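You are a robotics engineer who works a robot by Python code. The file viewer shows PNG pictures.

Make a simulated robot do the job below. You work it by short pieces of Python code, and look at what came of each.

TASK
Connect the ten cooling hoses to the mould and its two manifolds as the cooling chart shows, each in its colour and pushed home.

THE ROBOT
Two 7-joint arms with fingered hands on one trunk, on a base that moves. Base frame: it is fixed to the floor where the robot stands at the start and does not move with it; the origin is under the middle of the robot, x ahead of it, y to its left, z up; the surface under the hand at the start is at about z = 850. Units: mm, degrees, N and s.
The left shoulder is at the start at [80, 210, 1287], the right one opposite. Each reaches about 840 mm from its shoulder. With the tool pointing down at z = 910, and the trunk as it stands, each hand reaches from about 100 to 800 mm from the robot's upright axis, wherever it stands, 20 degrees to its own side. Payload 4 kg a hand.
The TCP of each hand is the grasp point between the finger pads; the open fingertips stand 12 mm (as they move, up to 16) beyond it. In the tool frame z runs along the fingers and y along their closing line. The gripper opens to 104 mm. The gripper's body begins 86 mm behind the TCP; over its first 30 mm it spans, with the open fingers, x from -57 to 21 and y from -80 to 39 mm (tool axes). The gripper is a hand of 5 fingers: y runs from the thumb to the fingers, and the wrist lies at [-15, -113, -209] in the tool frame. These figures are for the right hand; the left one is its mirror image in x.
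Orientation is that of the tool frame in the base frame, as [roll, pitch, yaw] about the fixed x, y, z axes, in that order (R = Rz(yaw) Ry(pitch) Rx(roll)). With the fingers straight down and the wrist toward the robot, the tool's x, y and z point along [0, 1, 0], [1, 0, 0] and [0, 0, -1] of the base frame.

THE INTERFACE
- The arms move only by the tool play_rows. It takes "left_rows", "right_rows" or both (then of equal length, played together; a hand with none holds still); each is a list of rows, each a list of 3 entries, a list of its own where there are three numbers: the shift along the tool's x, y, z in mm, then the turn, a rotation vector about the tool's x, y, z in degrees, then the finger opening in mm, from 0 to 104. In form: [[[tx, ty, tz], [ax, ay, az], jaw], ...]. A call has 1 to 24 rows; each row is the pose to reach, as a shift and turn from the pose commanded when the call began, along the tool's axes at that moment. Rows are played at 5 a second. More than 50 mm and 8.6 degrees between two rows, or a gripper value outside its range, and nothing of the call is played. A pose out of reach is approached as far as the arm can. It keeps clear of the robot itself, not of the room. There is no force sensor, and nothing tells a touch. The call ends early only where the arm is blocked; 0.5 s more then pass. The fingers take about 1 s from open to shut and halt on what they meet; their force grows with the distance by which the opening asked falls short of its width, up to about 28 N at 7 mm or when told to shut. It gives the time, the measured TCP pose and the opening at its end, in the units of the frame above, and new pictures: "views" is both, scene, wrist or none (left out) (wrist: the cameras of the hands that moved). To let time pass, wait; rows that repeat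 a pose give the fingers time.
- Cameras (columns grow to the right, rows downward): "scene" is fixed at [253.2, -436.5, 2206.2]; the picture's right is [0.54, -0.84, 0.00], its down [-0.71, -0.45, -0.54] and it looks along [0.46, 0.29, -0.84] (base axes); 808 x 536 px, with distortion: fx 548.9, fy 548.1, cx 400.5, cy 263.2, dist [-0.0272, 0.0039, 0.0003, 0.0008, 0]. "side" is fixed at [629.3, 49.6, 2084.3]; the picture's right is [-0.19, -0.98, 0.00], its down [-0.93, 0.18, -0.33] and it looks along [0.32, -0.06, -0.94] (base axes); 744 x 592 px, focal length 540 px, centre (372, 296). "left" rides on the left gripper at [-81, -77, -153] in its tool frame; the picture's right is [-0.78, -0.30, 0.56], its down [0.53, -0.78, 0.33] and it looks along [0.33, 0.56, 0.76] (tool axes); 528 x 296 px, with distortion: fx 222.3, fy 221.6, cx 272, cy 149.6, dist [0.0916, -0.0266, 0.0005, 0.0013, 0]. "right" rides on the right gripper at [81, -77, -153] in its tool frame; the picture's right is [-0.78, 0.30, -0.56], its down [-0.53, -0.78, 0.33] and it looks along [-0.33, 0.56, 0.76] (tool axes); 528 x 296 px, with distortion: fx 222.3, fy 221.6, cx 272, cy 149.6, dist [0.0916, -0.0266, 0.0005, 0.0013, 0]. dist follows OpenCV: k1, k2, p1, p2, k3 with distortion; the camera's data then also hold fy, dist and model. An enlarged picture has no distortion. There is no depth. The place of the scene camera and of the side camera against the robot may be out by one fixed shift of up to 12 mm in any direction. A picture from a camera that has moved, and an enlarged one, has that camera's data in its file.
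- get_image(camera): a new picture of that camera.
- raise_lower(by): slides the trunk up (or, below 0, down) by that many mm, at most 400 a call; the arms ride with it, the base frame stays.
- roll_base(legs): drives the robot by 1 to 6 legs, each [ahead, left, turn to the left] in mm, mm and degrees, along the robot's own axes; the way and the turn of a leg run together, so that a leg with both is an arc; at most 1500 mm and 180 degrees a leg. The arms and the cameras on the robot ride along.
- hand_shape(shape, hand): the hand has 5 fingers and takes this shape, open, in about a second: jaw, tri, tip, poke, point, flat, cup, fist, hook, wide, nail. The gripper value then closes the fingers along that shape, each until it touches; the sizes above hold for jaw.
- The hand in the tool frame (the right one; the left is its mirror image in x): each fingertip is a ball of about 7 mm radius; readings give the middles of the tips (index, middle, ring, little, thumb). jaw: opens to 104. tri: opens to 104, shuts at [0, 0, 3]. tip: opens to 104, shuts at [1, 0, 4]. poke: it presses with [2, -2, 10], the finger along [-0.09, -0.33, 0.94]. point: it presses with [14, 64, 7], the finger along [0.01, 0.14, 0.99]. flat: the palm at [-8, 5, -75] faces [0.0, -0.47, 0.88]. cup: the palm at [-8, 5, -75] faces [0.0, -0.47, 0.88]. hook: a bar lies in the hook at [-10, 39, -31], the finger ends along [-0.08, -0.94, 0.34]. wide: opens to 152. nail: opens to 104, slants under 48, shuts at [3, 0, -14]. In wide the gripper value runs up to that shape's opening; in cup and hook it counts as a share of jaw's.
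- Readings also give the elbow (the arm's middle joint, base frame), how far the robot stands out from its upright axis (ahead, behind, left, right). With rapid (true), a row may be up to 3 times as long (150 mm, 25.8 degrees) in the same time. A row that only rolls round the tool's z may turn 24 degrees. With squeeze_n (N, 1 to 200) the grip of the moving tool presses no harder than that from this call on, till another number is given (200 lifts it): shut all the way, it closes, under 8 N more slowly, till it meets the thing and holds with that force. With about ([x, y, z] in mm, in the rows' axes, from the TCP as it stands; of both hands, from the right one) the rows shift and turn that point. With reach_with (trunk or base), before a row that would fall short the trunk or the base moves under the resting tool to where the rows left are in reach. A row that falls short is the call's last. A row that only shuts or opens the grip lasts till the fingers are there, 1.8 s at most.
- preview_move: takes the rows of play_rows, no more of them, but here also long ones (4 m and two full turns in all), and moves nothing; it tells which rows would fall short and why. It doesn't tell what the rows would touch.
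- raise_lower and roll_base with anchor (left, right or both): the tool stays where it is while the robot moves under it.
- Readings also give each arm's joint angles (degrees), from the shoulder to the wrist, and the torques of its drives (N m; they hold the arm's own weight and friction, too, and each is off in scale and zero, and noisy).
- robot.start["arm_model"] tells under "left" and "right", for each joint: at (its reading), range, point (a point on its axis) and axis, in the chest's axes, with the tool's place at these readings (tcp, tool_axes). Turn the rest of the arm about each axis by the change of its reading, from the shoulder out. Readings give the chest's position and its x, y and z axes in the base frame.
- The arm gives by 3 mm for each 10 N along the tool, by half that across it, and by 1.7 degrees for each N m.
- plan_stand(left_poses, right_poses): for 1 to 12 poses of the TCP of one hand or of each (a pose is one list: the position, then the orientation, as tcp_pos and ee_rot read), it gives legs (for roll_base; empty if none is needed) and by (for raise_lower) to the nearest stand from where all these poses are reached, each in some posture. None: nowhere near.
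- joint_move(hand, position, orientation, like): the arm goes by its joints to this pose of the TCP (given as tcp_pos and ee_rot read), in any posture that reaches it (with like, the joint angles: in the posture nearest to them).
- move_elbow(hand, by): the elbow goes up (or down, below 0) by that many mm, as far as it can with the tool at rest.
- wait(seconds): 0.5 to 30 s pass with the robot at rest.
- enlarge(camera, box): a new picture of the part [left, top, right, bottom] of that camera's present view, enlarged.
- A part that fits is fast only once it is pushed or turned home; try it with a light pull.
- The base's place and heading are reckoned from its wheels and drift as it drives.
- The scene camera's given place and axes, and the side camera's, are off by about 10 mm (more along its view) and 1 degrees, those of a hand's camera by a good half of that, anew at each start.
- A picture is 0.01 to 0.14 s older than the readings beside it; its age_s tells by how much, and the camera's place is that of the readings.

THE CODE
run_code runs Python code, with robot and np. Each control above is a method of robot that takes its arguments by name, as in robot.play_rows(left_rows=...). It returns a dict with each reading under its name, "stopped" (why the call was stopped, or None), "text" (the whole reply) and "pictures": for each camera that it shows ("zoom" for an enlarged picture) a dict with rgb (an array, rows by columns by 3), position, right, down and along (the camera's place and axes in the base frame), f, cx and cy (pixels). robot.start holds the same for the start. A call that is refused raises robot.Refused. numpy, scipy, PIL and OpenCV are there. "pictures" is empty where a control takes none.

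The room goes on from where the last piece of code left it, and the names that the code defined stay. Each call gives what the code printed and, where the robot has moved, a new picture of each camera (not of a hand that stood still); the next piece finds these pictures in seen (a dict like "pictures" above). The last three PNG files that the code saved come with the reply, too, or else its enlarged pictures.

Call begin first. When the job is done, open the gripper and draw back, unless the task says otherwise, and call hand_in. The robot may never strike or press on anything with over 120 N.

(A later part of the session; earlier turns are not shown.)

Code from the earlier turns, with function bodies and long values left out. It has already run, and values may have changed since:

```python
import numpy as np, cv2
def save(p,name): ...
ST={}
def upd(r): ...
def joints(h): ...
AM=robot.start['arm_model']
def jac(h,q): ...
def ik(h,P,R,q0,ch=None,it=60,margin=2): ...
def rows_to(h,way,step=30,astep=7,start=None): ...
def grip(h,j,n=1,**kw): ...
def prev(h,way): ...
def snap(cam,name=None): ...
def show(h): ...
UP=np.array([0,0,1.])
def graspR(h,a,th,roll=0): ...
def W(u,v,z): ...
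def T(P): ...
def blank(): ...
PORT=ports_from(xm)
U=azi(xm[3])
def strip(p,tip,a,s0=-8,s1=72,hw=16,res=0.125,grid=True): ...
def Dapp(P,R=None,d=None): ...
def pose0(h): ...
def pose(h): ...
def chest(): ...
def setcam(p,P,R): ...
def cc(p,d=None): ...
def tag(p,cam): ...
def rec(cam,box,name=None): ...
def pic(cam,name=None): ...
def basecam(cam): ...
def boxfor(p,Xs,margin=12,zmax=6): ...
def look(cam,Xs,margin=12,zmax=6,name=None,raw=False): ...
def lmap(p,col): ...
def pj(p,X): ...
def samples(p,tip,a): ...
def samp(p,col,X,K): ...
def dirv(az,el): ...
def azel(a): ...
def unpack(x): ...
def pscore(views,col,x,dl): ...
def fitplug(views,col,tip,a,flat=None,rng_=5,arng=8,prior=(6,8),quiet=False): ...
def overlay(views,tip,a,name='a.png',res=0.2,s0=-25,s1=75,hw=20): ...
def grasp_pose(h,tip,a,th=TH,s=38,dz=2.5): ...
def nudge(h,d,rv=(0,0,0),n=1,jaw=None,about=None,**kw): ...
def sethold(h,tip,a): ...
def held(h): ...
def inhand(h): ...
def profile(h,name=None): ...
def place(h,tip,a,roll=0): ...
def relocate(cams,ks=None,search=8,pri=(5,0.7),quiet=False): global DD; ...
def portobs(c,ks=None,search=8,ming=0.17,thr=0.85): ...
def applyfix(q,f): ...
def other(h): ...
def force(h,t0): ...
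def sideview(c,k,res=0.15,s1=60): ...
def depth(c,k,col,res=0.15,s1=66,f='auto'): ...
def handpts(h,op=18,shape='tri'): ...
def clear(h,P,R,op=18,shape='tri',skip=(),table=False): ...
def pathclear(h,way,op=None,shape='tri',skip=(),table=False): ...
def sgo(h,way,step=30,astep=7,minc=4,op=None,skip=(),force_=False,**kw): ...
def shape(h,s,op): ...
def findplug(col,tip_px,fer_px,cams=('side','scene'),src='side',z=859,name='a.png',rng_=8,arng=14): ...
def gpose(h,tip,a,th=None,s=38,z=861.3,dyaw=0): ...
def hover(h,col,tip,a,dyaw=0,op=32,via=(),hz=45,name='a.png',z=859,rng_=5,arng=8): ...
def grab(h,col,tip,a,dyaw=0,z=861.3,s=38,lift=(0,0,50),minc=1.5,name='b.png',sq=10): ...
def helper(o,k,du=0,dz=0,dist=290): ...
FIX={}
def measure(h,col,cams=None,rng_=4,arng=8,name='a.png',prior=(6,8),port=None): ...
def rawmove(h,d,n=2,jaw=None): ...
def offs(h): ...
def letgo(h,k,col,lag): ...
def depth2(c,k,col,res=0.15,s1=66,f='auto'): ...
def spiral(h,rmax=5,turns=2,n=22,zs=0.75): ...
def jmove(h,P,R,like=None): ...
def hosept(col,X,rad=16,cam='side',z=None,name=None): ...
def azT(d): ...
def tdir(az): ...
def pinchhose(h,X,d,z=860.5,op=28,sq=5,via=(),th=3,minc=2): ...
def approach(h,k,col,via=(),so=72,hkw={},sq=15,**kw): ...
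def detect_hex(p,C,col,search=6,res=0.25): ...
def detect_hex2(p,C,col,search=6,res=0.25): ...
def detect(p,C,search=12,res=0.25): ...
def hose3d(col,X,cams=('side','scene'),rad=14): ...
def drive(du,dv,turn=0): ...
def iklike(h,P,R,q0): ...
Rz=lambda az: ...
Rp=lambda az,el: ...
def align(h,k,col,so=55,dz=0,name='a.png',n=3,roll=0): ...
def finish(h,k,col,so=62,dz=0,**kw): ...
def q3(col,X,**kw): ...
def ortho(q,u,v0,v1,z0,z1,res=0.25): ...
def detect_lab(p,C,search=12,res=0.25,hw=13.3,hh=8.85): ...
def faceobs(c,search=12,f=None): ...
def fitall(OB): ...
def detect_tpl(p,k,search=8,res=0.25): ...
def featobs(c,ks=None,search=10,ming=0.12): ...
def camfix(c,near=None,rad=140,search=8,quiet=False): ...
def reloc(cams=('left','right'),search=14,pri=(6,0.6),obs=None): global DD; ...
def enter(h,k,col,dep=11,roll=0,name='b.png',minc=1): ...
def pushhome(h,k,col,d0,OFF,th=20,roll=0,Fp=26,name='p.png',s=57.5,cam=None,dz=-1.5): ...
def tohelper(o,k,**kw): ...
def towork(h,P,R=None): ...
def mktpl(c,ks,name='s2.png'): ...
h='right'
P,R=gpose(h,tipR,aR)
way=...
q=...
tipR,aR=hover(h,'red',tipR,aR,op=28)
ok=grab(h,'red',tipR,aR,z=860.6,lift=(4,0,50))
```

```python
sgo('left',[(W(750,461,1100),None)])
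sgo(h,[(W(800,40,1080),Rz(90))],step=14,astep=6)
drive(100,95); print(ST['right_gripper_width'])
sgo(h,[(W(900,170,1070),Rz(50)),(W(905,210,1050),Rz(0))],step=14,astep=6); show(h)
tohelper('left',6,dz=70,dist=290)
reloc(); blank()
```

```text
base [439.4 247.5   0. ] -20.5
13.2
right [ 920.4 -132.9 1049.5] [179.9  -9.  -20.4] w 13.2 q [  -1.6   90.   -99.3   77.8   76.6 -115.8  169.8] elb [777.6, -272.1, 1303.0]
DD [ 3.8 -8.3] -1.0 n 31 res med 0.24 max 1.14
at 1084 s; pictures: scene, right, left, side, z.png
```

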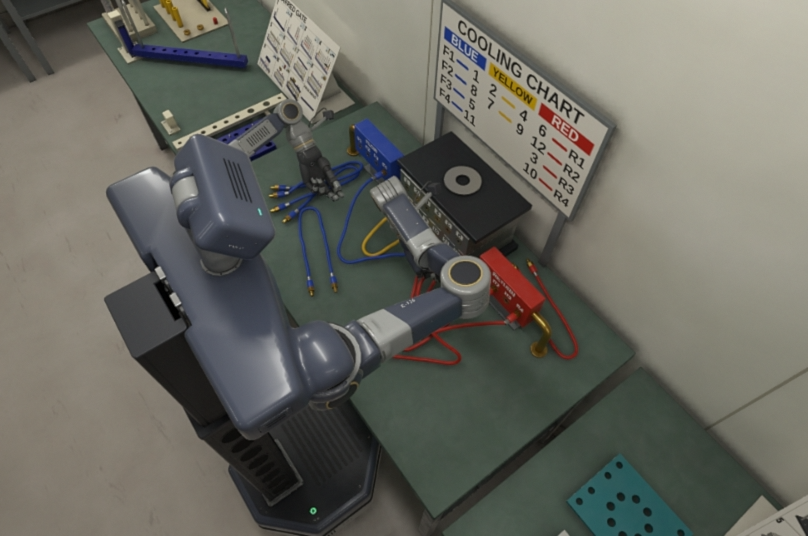

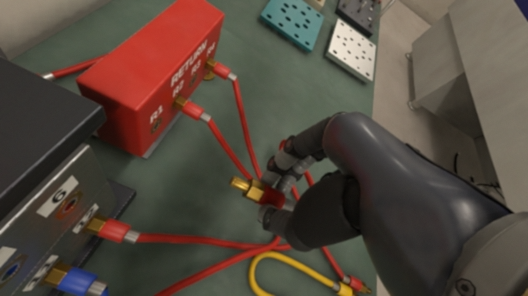

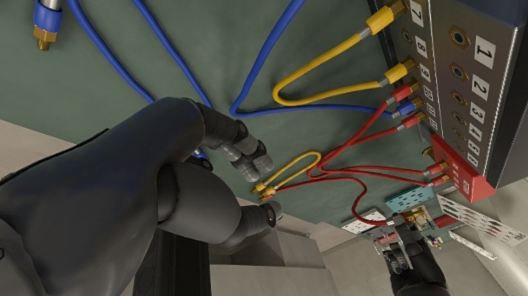

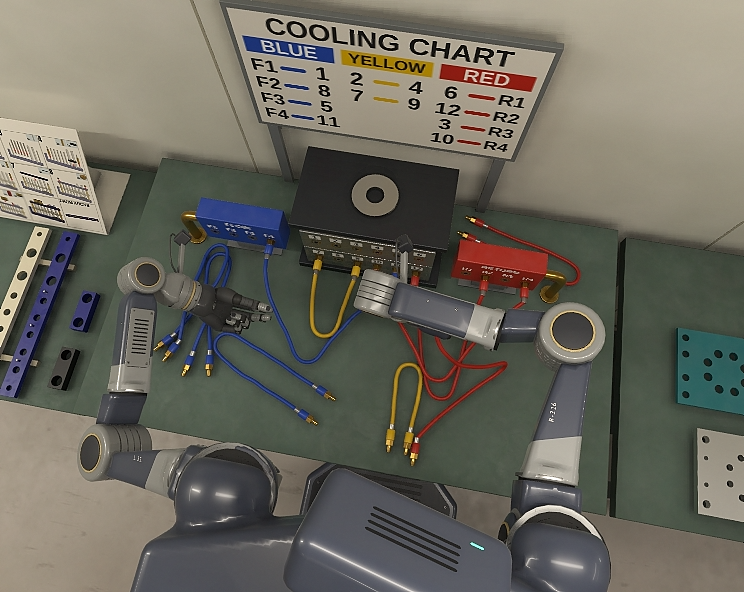

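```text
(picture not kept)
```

```python
sgo(h,[(W(880,170,1070),Rz(50)),(W(840,140,1080),Rz(85))],step=14,astep=6); show(h)
r=upd(robot.move_elbow(hand=h,by=-350)); show(h)
way=[(W(880,170,1070),Rz(50),None),(W(905,210,1050),Rz(0),None),place(h,PORT[6]-U*60,U)+(None,),place(h,PORT[6]+U*15,U)+(None,)]
print(prev(h,way)[:300]); q=joints(h)
for P_,R_,_ in rows_to(h,way,30,8): q,e,el=ik(h,P_,R_,q)
print(q,e,T(el))
```

```text
right [ 834.6 -173.7 1079.8] [179.9  -9.2  64.5] w 13.9 q [ 46.3 101.  -99.1 131.2  52.9 -70.9 103.5] elb [596.9, -432.0, 1359.1]
right [ 833.8 -173.9 1079.2] [-180.    -9.1   64.6] w 13.9 q [  18.1   26.   -40.1  131.1    6.2 -114.2   37. ] elb [582.9, -240.5, 1022.7]
every row is in reach
right fingertips at the last pose, as now bent (base frame): [[1048.0, -130.0, 997.0], [1030.0, -126.0, 995.0], [1011.0, -100.0, 1060.0], [1000.0, -94.0, 1062.0], [1048.0, -101.0, 996.0]]
[ -22.9   84.9 -109.2   29.3   75.5 -101.   144.8] 0.07936231696446056 [ 801.   136.9 1278.4]
at 1091 s; pictures: scene, right, side
```

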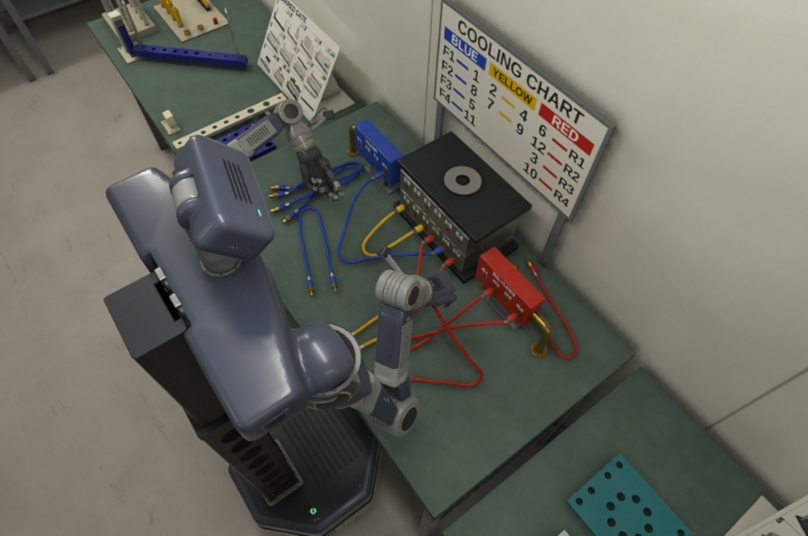

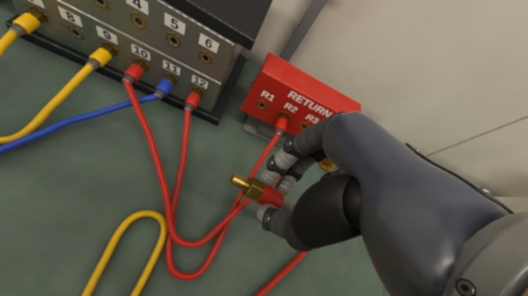

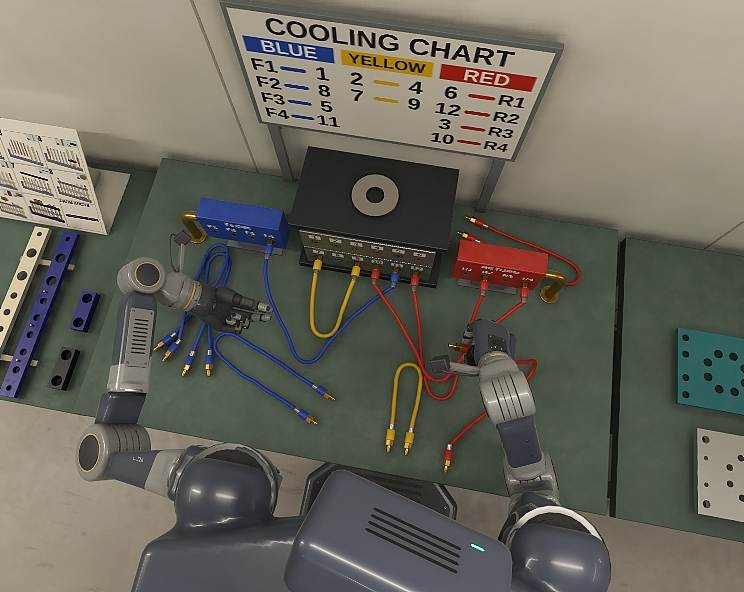

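```python
def swing(h,P,R,q0,step=6,n=80):
    """follow the self-motion both ways; list postures"""
    rg=np.array(AM[h]['range']); out=[]
    q0,e,el=ik(h,P,R,q0)
    if e>1: return []
    for sg in(1,-1):
        q=q0.copy(); nprev=None; seq=[]
        for i in range(n):
            J,_,_,_=jac(h,q); J=J.copy(); J[:3]/=250; nv=np.linalg.svd(J)[2][-1]
            nv=nv*(sg*np.sign(nv[2]) if nprev is None else np.sign(nv@nprev)); nprev=nv
            q2=q+nv*step
            if (q2<rg[:,0]+1).any() or (q2>rg[:,1]-1).any(): break
            q,e,el=ik(h,P,R,q2,margin=0)
            if e>1: break
            seq.append((q.copy(),T(el)))
        out.append(seq)
    return out
q0=joints(h)
for P_,az in((W(840,140,1080),85),(W(840,140,1000),85),(W(840,140,970),70),(W(860,170,980),70),(W(880,200,990),60),(W(900,200,1000),85)):
    q=q0.copy()
    for Pi,Ri,_ in rows_to(h,[(P_,Rz(az))],30,8): q,e,el=ik(h,Pi,Ri,q)
    s=swing(h,P_,Rz(az),q); print(T(P_),az,q.round(0),'->',[(x[-1][0].round(0),x[-1][1].round(0)) for x in s[:1] if x])
```

```text
[ 840.  140. 1080.] 85 [  26.   30.  -49.  130.   11. -113.   42.] -> [(array([  19.,   27.,  -41.,  130.,    7., -114.,   37.]), array([ 628.,  -14., 1024.]))]
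[ 840.  140. 1000.] 85 [ 27.   4. -46. 126.  -5. -92.  26.] -> [(array([ -53.,  120.,  144.,  126.,  -17.,  -37., -113.]), array([ 662.,  247., 1461.]))]
[840. 140. 970.] 70 [ 23.  -1. -48. 122. -20. -89.  42.] -> [(array([-105.,   -3.,   78.,  123.,  -18.,  -90.,   45.]), array([504.,  16., 999.]))]
[860. 170. 980.] 70 [ 15.  10. -49. 117. -17. -95.  52.] -> [(array([ -62.,  116.,  146.,  117.,    4.,  -19., -110.]), array([ 632.,  276., 1443.]))]
[880. 200. 990.] 60 [   3.   22.  -48.  109.  -17. -105.   70.] -> [(array([ -70.,  115.,  141.,  109.,   41.,   -1., -134.]), array([ 600.,  292., 1438.]))]
[ 900.  200. 1000.] 85 [ 13.  22. -45. 111.  -1. -93.  43.] -> [(array([ -55.,  120.,  145.,  111.,  -23.,  -21., -103.]), array([ 653.,  253., 1460.]))]
at 1091 s; pictures: none, as the robot has not moved
```

```python
sgo(h,[(W(850,165,995),Rz(80))],step=14,astep=6)
r=upd(robot.move_elbow(hand=h,by=-200)); show(h)
sgo(h,[(W(860,190,990),Rz(50))],step=14,astep=6); show(h)
r=upd(robot.move_elbow(hand=h,by=-100)); show(h)
sgo(h,[(W(880,215,990),Rz(20))],step=14,astep=6); show(h)
```

```text
right [ 852.8 -154.   996.7] [179.9  -9.1  59.9] w 13.9 q [ 18.7   7.9 -47.2 123.  -10.9 -94.   38.4] elb [511.5, -181.5, 998.9]
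right [ 869.2 -135.1  988.6] [179.8  -8.9  29.8] w 13.8 q [  -0.1   20.4  -47.9  110.8  -23.6 -112.4   78.6] elb [580.5, -201.2, 1012.3]
right [ 869.5 -134.8  988.1] [179.9  -8.9  29.6] w 13.0 q [ -11.5   17.4  -33.8  110.4  -28.6 -110.5   74.5] elb [571.1, -175.7, 1006.8]
right [ 897.6 -117.9  992.1] [-179.9   -8.8   -0.5] w 13.0 q [ -57.2   31.3   18.    89.6  -53.2 -115.6   89. ] elb [607.6, -65.1, 1030.3]
at 1097 s; pictures: scene, right, side
```

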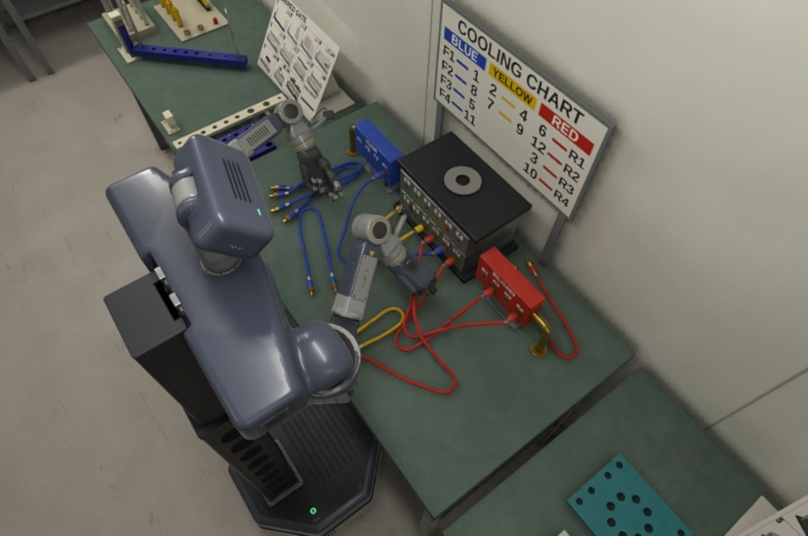

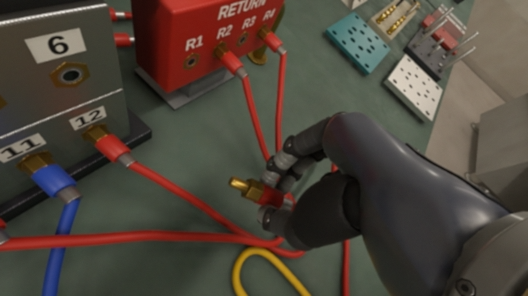

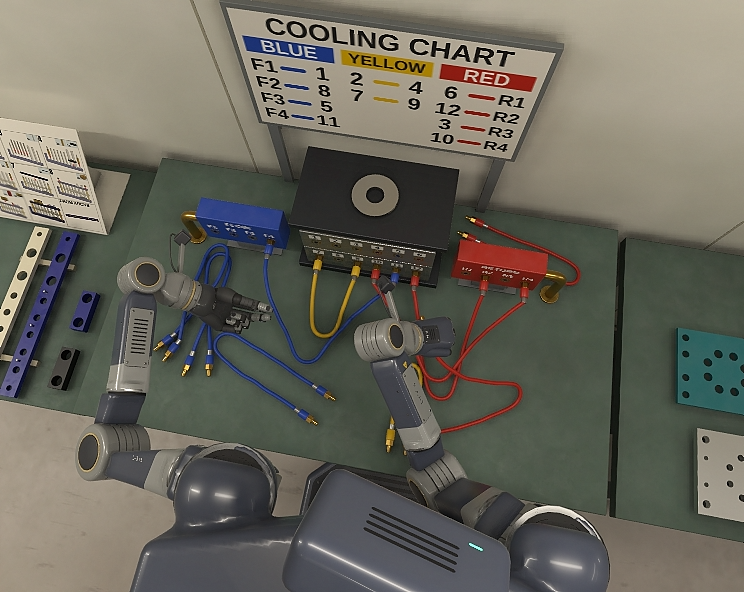

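```python
k=6;o='left'; FIX.clear()
grip(h,0,2,squeeze_n=15)
sgo(h,[place(h,PORT[k]-U*90,U)],step=12,astep=5); show(h)
sgo(o,[helper(o,k,dz=40,dist=290)])
measure(h,'red',port=k,arng=10)
print(align(h,k,'red',so=75))
```

```text
right [945.1 -86.5 997.2] [180.   -9.1 -20.3] w 13.7 q [ -60.9   50.5   31.4   63.6  -65.  -115.8  109. ] elb [660.6, -1.4, 1091.0]
  fix right [-0.4  0.5 -0.6] [0.04, 0.06, 0.12] p5 l5 p6 l6 l10 l11 l12 pR1 lR1 res 0.17
  fix left [-2.   1.1 -0.1] [0.08, -0.07, 0.25] p3 l3 p4 l4 p5 l5 p6 l6 l10 l11 l12 pR1 lR1 res 0.36
plug tip [ 951.1  268.4 1001.2] az 7.9 el 14.7 sd [0.1 0.1 0.2 0.4 0.6] [('right', 44, 0.12), ('left', 36, 0.08)]
   sleeve mid in tool [ 1.6 -2.6  5.9] tilt -5.7 yaw -7.6 w 13.0
   tip-port [-88.4   7.    6.8]
  fix right no features
  fix left [-0.8  1.4 -0.4] [0.04, -0.06, 0.24] p3 l3 p4 l4 p5 l5 p6 l6 l10 l11 l12 res 0.09
plug tip [965.1 262.1 995.5] az 0.3 el 0.5 sd [0.1 0.1 0.2 0.3 0.5] [('right', 44, 0.17), ('left', 38, 0.11)]
   sleeve mid in tool [ 3.6 -3.5  3.8] tilt -6.0 yaw -7.6 w 12.9
   tip-port [-74.4   0.7   1.1]
True
at 1101 s; pictures: scene, right, left, side, a.png
```

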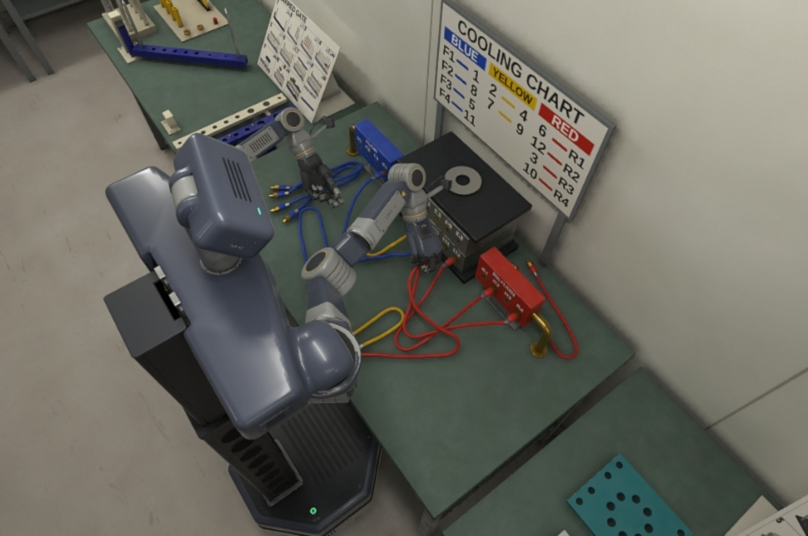

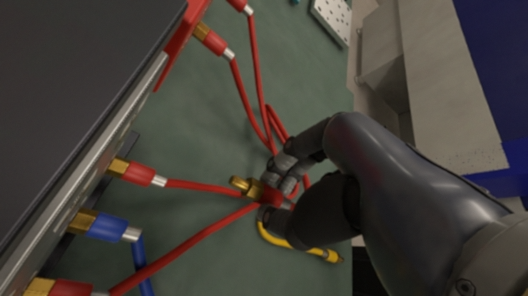

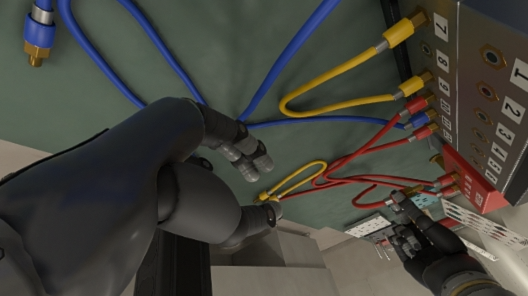

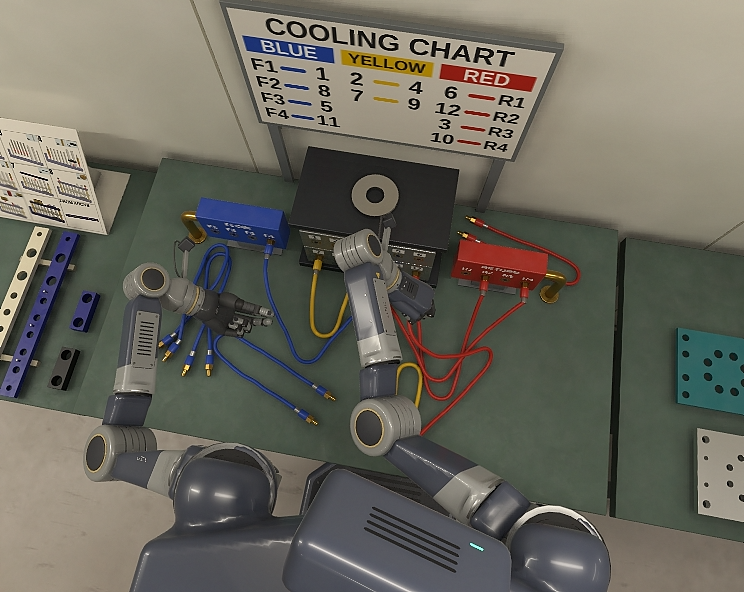

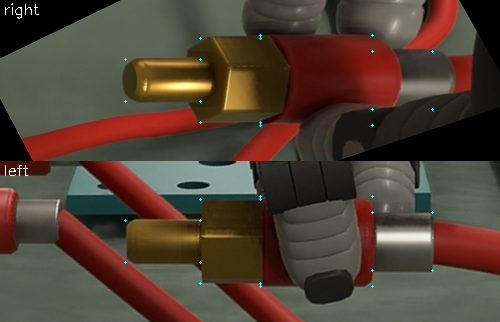

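```python
for s_ in(-4,11,15):
    P_,R_=place(h,PORT[k]+U*s_,U); print(s_,clear(h,P_,R_),prev(h,[(P_,R_,None)])[:150])
show(h); print(T(offs(h)))
```

```text
-4 (20.5, 'top') right hand would fall short: row 1 (row 1: joint 4 at its end (1 is at the shoulder); short by 5.0 mm and 0.0 degrees; the last pose is in reach with 
11 (7.9, 'top') right hand would fall short: row 1 (row 1: joint 4 at its end (1 is at the shoulder); short by 20.0 mm and 0.0 degrees; no clear posture reaches the l
15 (4.0, 'top') right hand would fall short: row 1 (row 1: joint 4 at its end (1 is at the shoulder); short by 24.0 mm and 0.0 degrees; no clear posture reaches the l
right [954.5 -93.4 999.3] [-179.9    5.6  -27.6] w 12.9 q [ -55.5   67.3   53.9   42.5  -80.7 -115.1  109. ] elb [712.6, 16.4, 1172.8]
[-0.5  0.3 -0.5]
at 1101 s; pictures: scene, side
```

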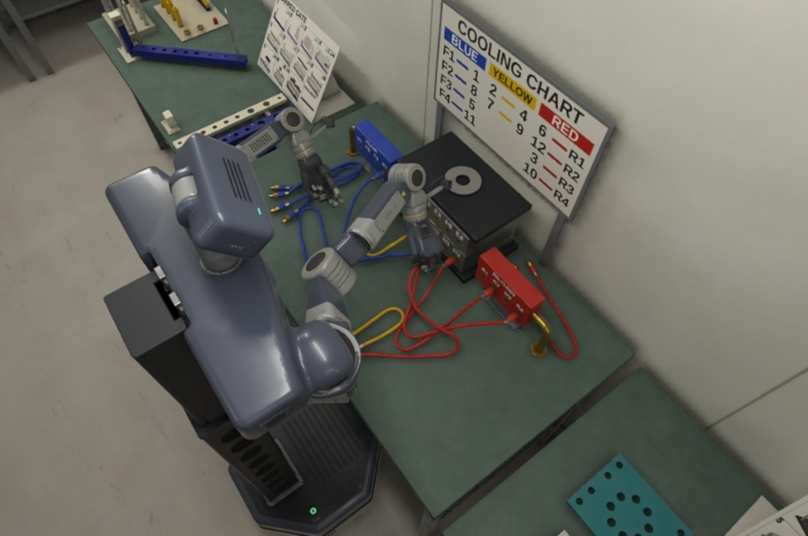

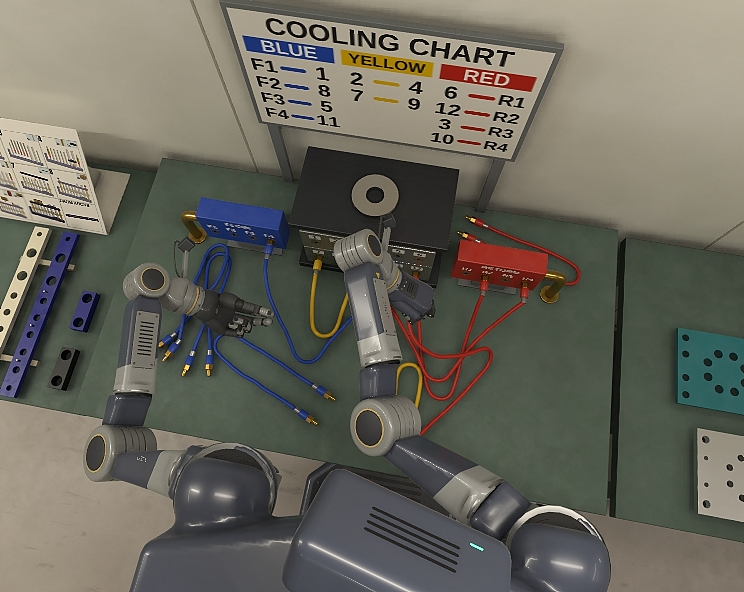

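```python
sgo(h,[place(h,PORT[k]-U*115,U)],step=12,astep=5)
r=upd(robot.roll_base(legs=[[9,85,0]],anchor='both')); print(T(Dapp(np.r_[ST['robot x, y, heading'][:2],0]))); upd(robot.wait(seconds=0.5))
reloc(); FIX.clear()
measure(h,'red',port=k,arng=6)
print(align(h,k,'red',so=105)); show(h)
for s_ in(-4,15):
    P_,R_=place(h,PORT[k]+U*s_,U); print(s_,clear(h,P_,R_),prev(h,[(P_,R_,None)])[:100])
```

```text
[449.3 331.8   0. ]
DD [ 5.  -7.9] -1.15 n 23 res med 0.33 max 1.26
  fix right [-1.  -0.8  0.1] [-0.02, -0.03, 0.16] p6 l6 l12 pR1 res 0.05
  fix left [-2.2  0.7  0.6] [0.07, -0.05, 0.39] p3 l3 p4 l4 p5 l5 p6 l6 l10 l11 l12 pR1 res 0.08
plug tip [924.  263.6 998.1] az 5.2 el 6.7 sd [0.1 0.1 0.2 0.4 0.4] [('right', 42, 0.16), ('left', 39, 0.11)]
   sleeve mid in tool [ 1.6 -0.9  5. ] tilt -13.1 yaw -13.0 w 11.6
   tip-port [-115.5    2.1    3.7]
  fix right no features
  fix left [-2.6 -0.2  1. ] [0.07, -0.05, 0.33] p3 l3 p4 l4 p5 l5 p6 l6 l10 l11 l12 pR1 lR1 res 0.36
plug tip [935.6 261.4 994.2] az -1.7 el -2.2 sd [0.1 0.1 0.2 0.4 0.4] [('right', 36, 0.17), ('left', 40, 0.11)]
   sleeve mid in tool [ 1.9 -2.1  3.4] tilt -10.5 yaw -11.3 w 11.6
   tip-port [-103.9   -0.    -0.2]
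  fix right no features
  fix left [-2.5 -0.3  0.5] [0.08, -0.07, 0.33] p3 l3 p4 l4 p5 l5 p6 l6 l10 l11 l12 pR1 lR1 res 0.36
plug tip [933.8 260.6 993.9] az 0.4 el 1.4 sd [0.1 0.1 0.2 0.4 0.5] [('right', 41, 0.22), ('left', 39, 0.11)]
   sleeve mid in tool [ 2.4 -0.8  5. ] tilt -12.2 yaw -11.7 w 11.7
   tip-port [-105.7   -0.8   -0.5]
True
right [927.7 -82.  998.3] [-179.8   10.8  -31.3] w 11.7 q [ -61.8   65.    69.5   65.5  -94.7 -111.8   90.7] elb [727.6, 114.0, 1162.9]
-4 (10.2, 'top') every row is in reach
right fingertips at the last pose, as now bent (base frame): [[1023.0, -123.0,
15 (-6.1, 'top') every row is in reach
right fingertips at the last pose, as now bent (base frame): [[1041.0, -130.0,
at 1108 s; pictures: scene, right, side, a.png
```

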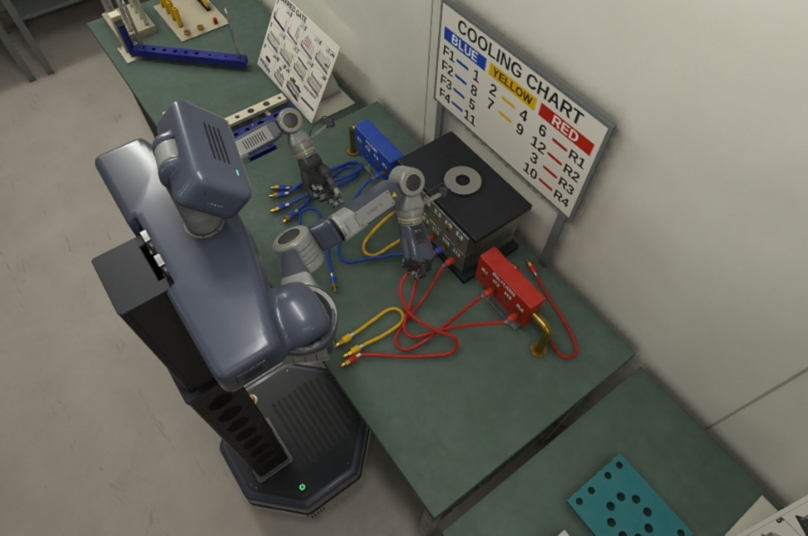

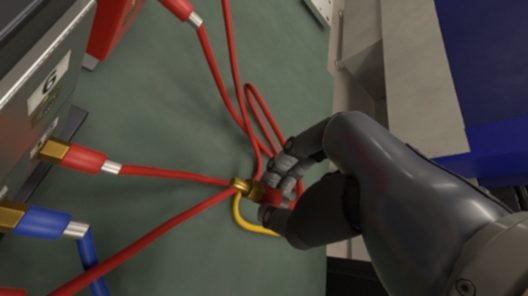

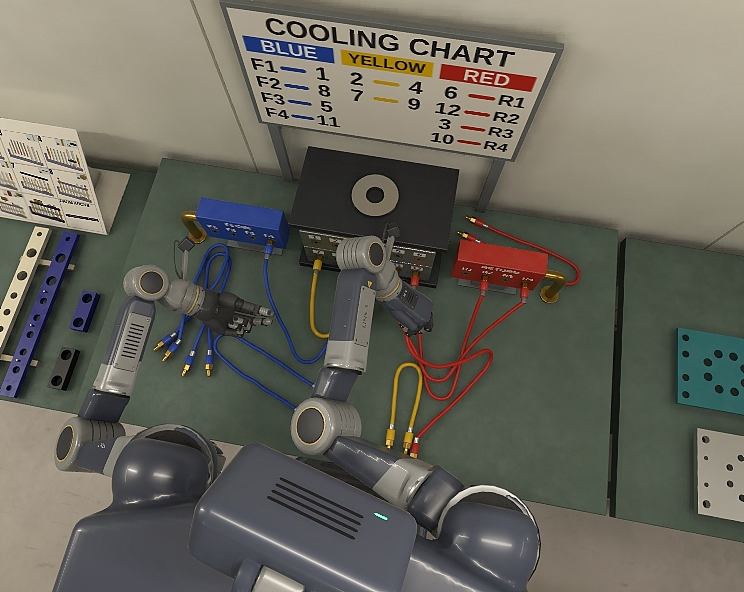

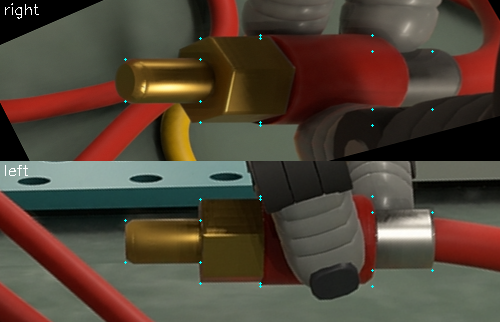

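```python
sgo(h,[place(h,W(935,300,975),U),place(h,W(935,335,940),U)],step=12,astep=5)
rec('side',[340,300,560,475],'s1.png')
```

```text
at 1110 s; pictures: scene, right, side, s1.png
```

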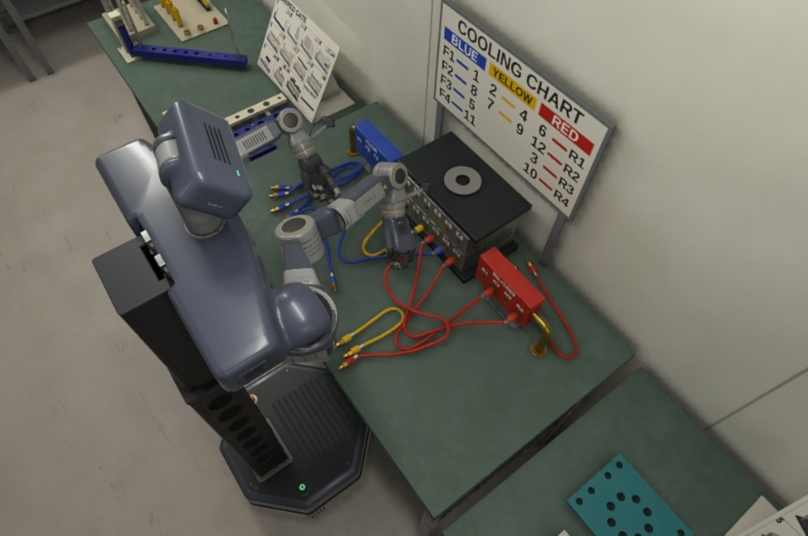

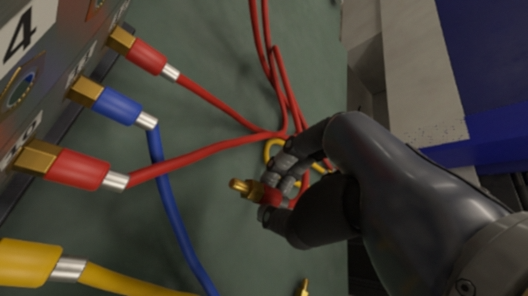

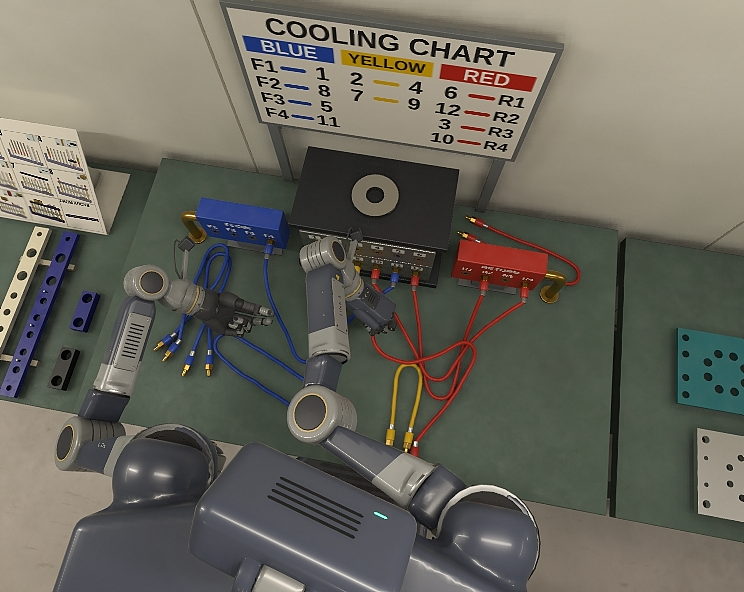

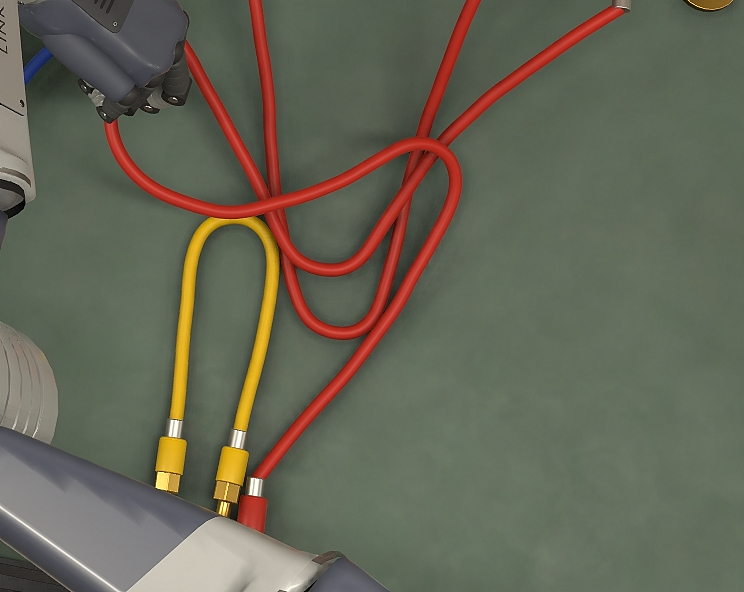

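```python
P_,R_=place(h,W(925,342,861),U); print(T(P_),clear(h,P_,R_,table=True))
Pm,Rm=gpose(h,W(925,342,861),U,th=0,z=865)
sgo(h,[(Pm+UP*30,R_),(Pm,Rm)],step=8,astep=4)
grip(h,24,2); nudge(h,W(0,0,45),n=4)
Pn,Rn=gpose(h,W(925,342,859),U); sgo(h,[(Pn+UP*50,Rn)])
save(look(h,[W(960,342,859),W(820,342,859)],margin=20),'s1.png')
```

```text
[885.6 341.5 866.4] (-0.7, 'mould')
Traceback (most recent call last):
  File "code153", line 3, in <module>
    sgo(h,[(Pm+UP*30,R_),(Pm,Rm)],step=8,astep=4)
    ~~~^^^^^^^^^^^^^^^^^^^^^^^^^^^^^^^^^^^^^^^^^^
RuntimeError: clearance (-2.8, 'top')
at 1110 s; pictures: none, as the robot has not moved
```

```python
Pm,Rm=gpose(h,W(908,345,861),U,th=-3,z=865); print(clear(h,*pose(h)))
sgo(h,[(Pm+UP*50,Rm),(Pm,Rm)],step=8,astep=4)
grip(h,24,2); nudge(h,W(0,0,45),n=4)
Pn,Rn=gpose(h,W(908,345,859),U); sgo(h,[(Pn+UP*50,Rn)])
save(look(h,[W(940,342,859),W(820,342,859)],margin=20),'s1.png')
```

```text
(12.8, 'top')
at 1117 s; pictures: scene, right, side, s1.png
```

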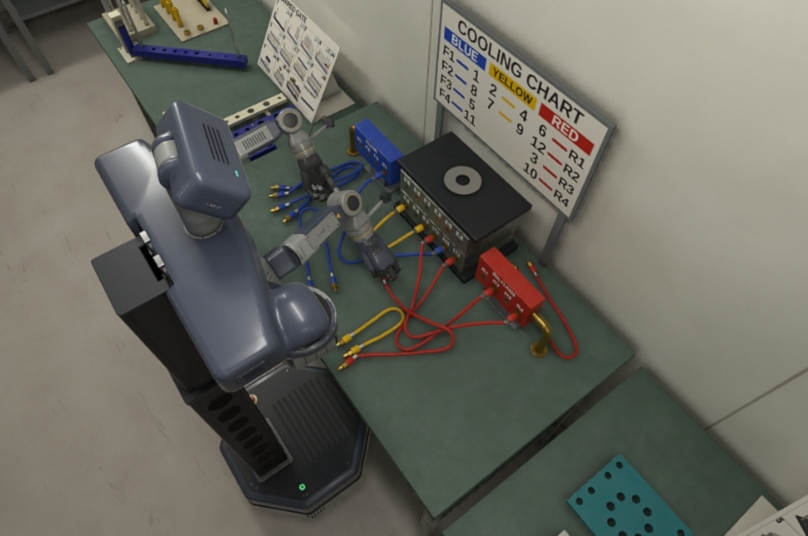

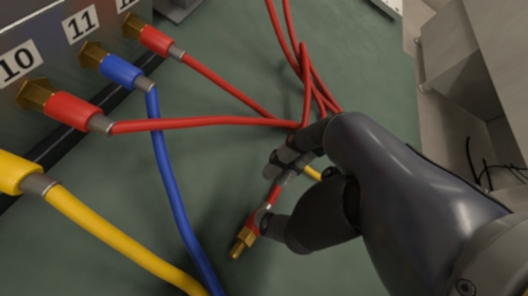

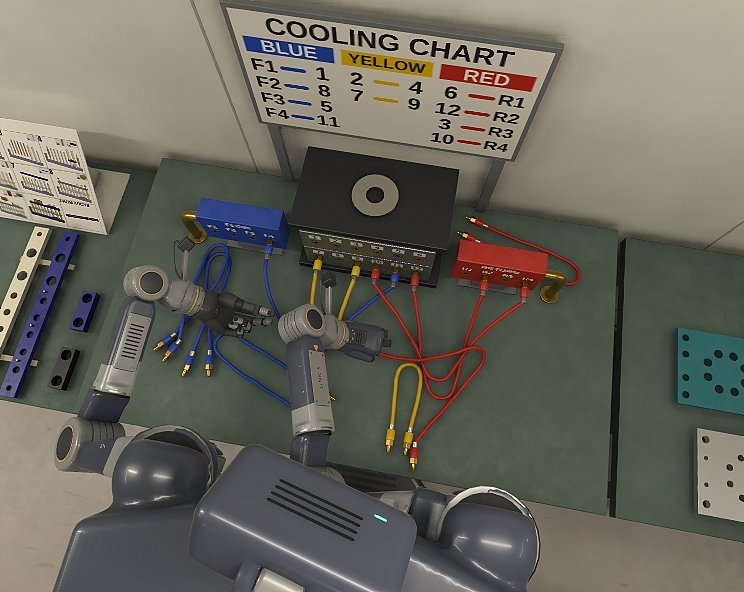

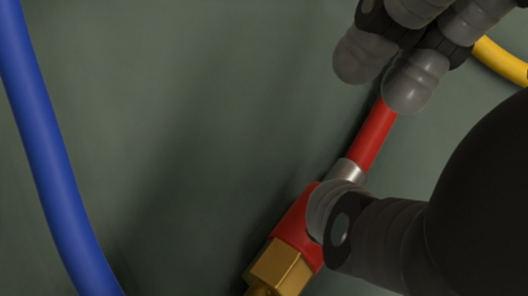

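```python
tipR,aR=findplug('red',(232,258),(276,190),src=basecam('right'),cams=('right',),rng_=8)
P,R=gpose(h,tipR,aR)
sgo(h,[(P+UP*60,Rz(45))]); 
tipR,aR=hover(h,'red',tipR,aR,op=28); show(h)
save(snap('right'),'s1.png')
```

```text
plug tip [871.8 393.4 859. ] az 71.8 el 0.1 sd [0.1 0.1 0.1 0.3 0.3] [('right', 40, 0.16)]
plug tip [871.  393.9 859. ] az 72.1 el 0.0 sd [0.1 0.1 0.1 0.3 0.3] [('right', 53, 0.14)]
right [929.1  21.9 905.9] [-179.5   -9.3   51.7] w 27.2 q [-106.5   21.2   73.6  100.1  -41.8  -73.7   49.4] elb [524.9, 25.3, 1016.4]
at 1120 s; pictures: scene, right, side, a.png, s1.png
```

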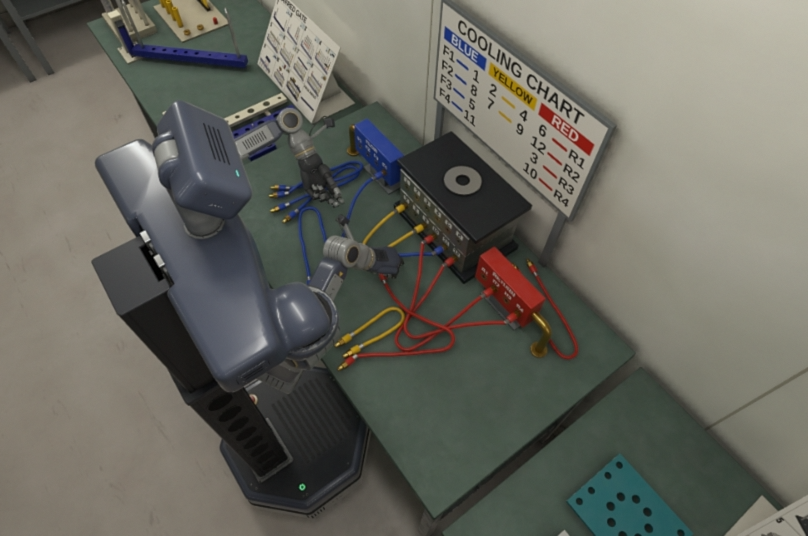

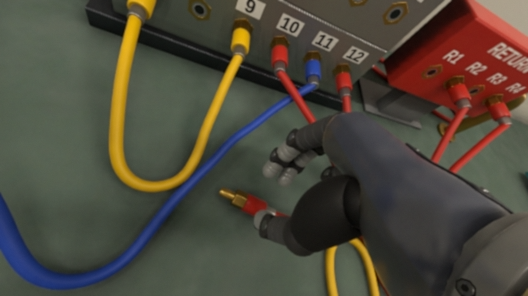

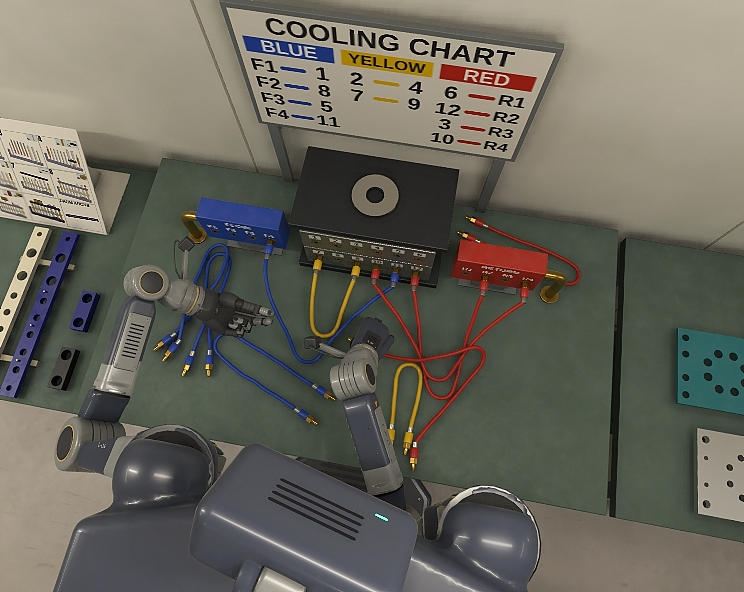

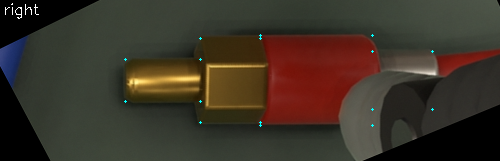

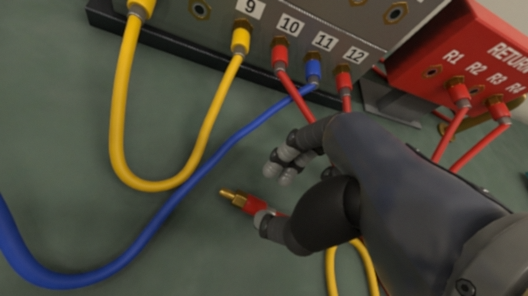

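```python
k='R1'
ok=grab(h,'red',tipR,aR,z=860.6,s=36.5,lift=(0,0,50),sq=13); print(ok)
if ok:
    sgo(h,[(W(870,290,970),Rz(70)),(W(890,210,1000),Rz(50)),(W(905,160,990),Rz(20))],step=14,astep=6); show(h)
    measure(h,'red',cams=('right','left'))
```

```text
at [860.7 359.3 862.1] err [-1.  -0.7 -1.5]
  width 14.3 12.5 [[9.4, 13.8, 4.0], [-8.4, 15.1, 4.3], [-0.1, -13.4, 2.7]]
True
right [ 902.  -178.2  990.3] [179.8  -8.9   0. ] w 13.7 q [-67.2  29.6  55.5 104.9 -60.  -96.4  63.2] elb [620.9, 35.6, 1029.3]
plug tip [938.7 174.5 988.2] az 22.0 el 4.3 sd [0.1 0.1 0.2 0.4 0.6] [('right', 44, 0.12), ('left', 34, 0.17)]
   sleeve mid in tool [-2.6 -0.1  4.6] tilt 4.6 yaw -1.9 w 13.7
at 1130 s; pictures: scene, right, side, b.png, a.png
```

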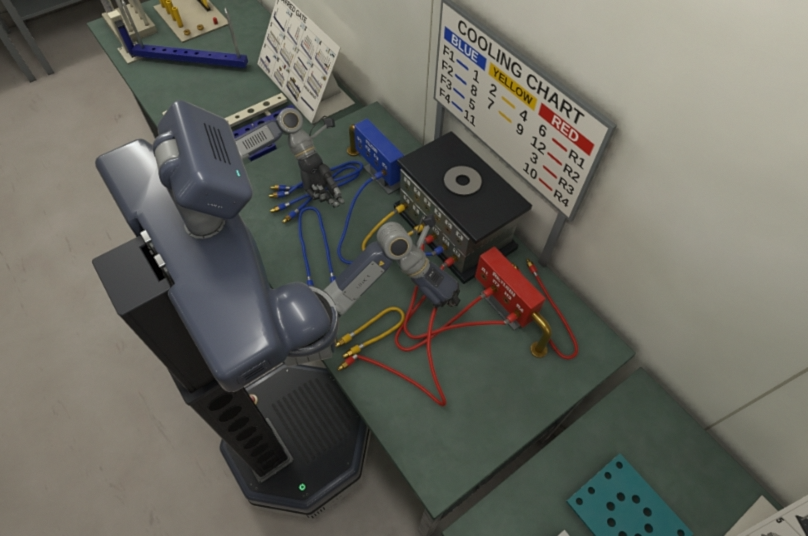

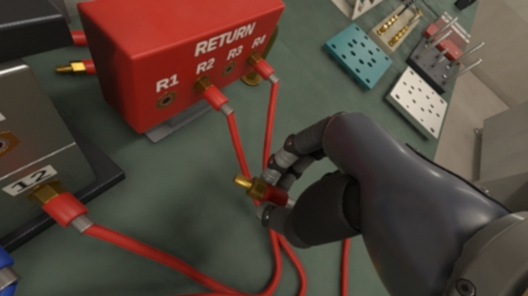

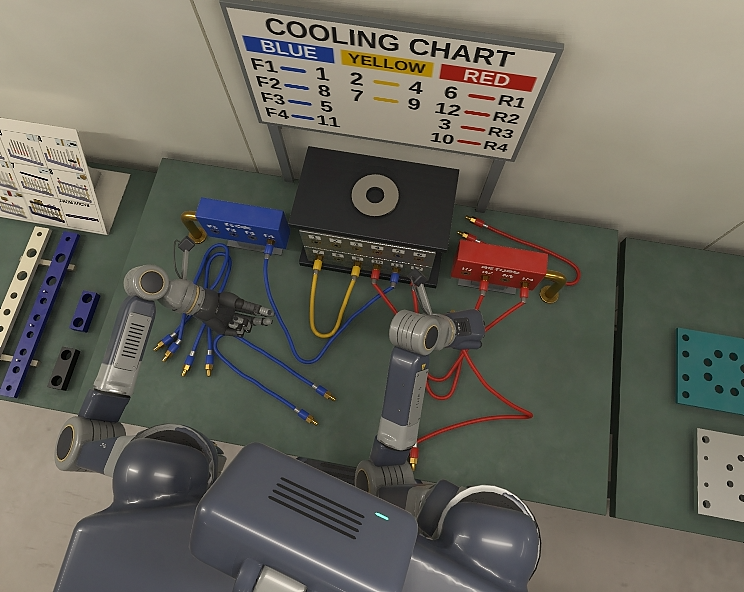

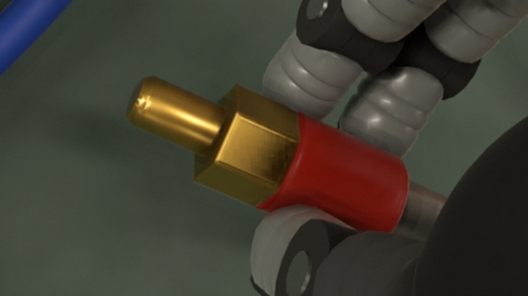

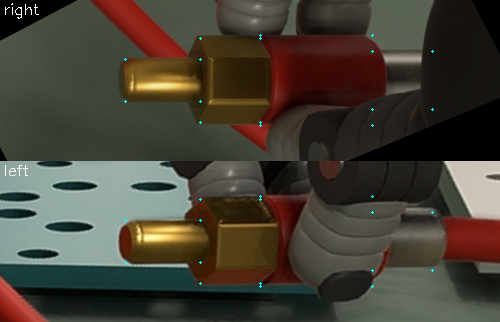

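```python
FIX.clear(); grip(h,0,2,squeeze_n=15)
sgo(h,[place(h,PORT[k]-U*85,U)],step=12,astep=5)
sgo(o,[helper(o,k,dz=30,dist=300)])
measure(h,'red',port=k,arng=8)
if align(h,k,'red',so=78):
    d,lag=enter(h,k,'red',minc=0); print(d,lag)
```

```text
fix right [-0.4 -1.   0.2] [-0.03, 0.16, 0.13] pR1 lR1 lR2 pR3 lR3 res 0.13
  fix left [-1.7 -1.   1.1] [0.21, -0.03, 0.3] p6 l6 l12 pR1 lR1 lR2 lR3 lR4 res 0.20
plug tip [954.5 151.6 959.4] az -0.8 el -2.3 sd [0.1 0.1 0.2 0.4 0.4] [('right', 47, 0.12), ('left', 37, 0.08)]
   sleeve mid in tool [-2.6  0.5  2.8] tilt 7.0 yaw -1.0 w 13.6
   tip-port [-85.   -0.8   0. ]
  fix right [-0.5 -0.7 -0.7] [-0.02, 0.18, 0.15] pR1 lR1 lR2 pR3 lR3 res 0.16
  fix left [-1.8 -0.7  1.1] [0.16, -0.02, 0.31] p6 l6 l12 pR1 lR1 lR2 lR3 lR4 res 0.18
plug tip [961.6 152.  958.7] az 0.0 el -0.2 sd [0.1 0.1 0.2 0.4 0.4] [('right', 42, 0.17), ('left', 37, 0.1)]
   sleeve mid in tool [-2.2  1.4  4.1] tilt 7.0 yaw -1.3 w 13.6
   tip-port [-77.9  -0.5  -0.7]
  clear (2.0, 'R2')
  offs [-0.7 -1.1 -0.4]
plug tip [1035.8  154.9  959.3] az 5.0 el 0.7 sd [0.4 1.5 0.5 1.9 0.7] [('left', 24, 0.12)]
  gap 3.7 dz 1.0 err [-0.5  0.7  0.3] nf 7
  enter [(6.7, 6.1, 3, 1, 1), (9.7, 6.6, 9, 2, 2), (12.7, 11.9, 8, 1, 1), (14.7, 12.1, 12, 1, 1), (16.7, 11.4, 15, 1, 1)] depth 0.8 17.6
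0.8499999999998593 5.357891092619056
at 1141 s; pictures: scene, right, left, side, a.png, b.png
```

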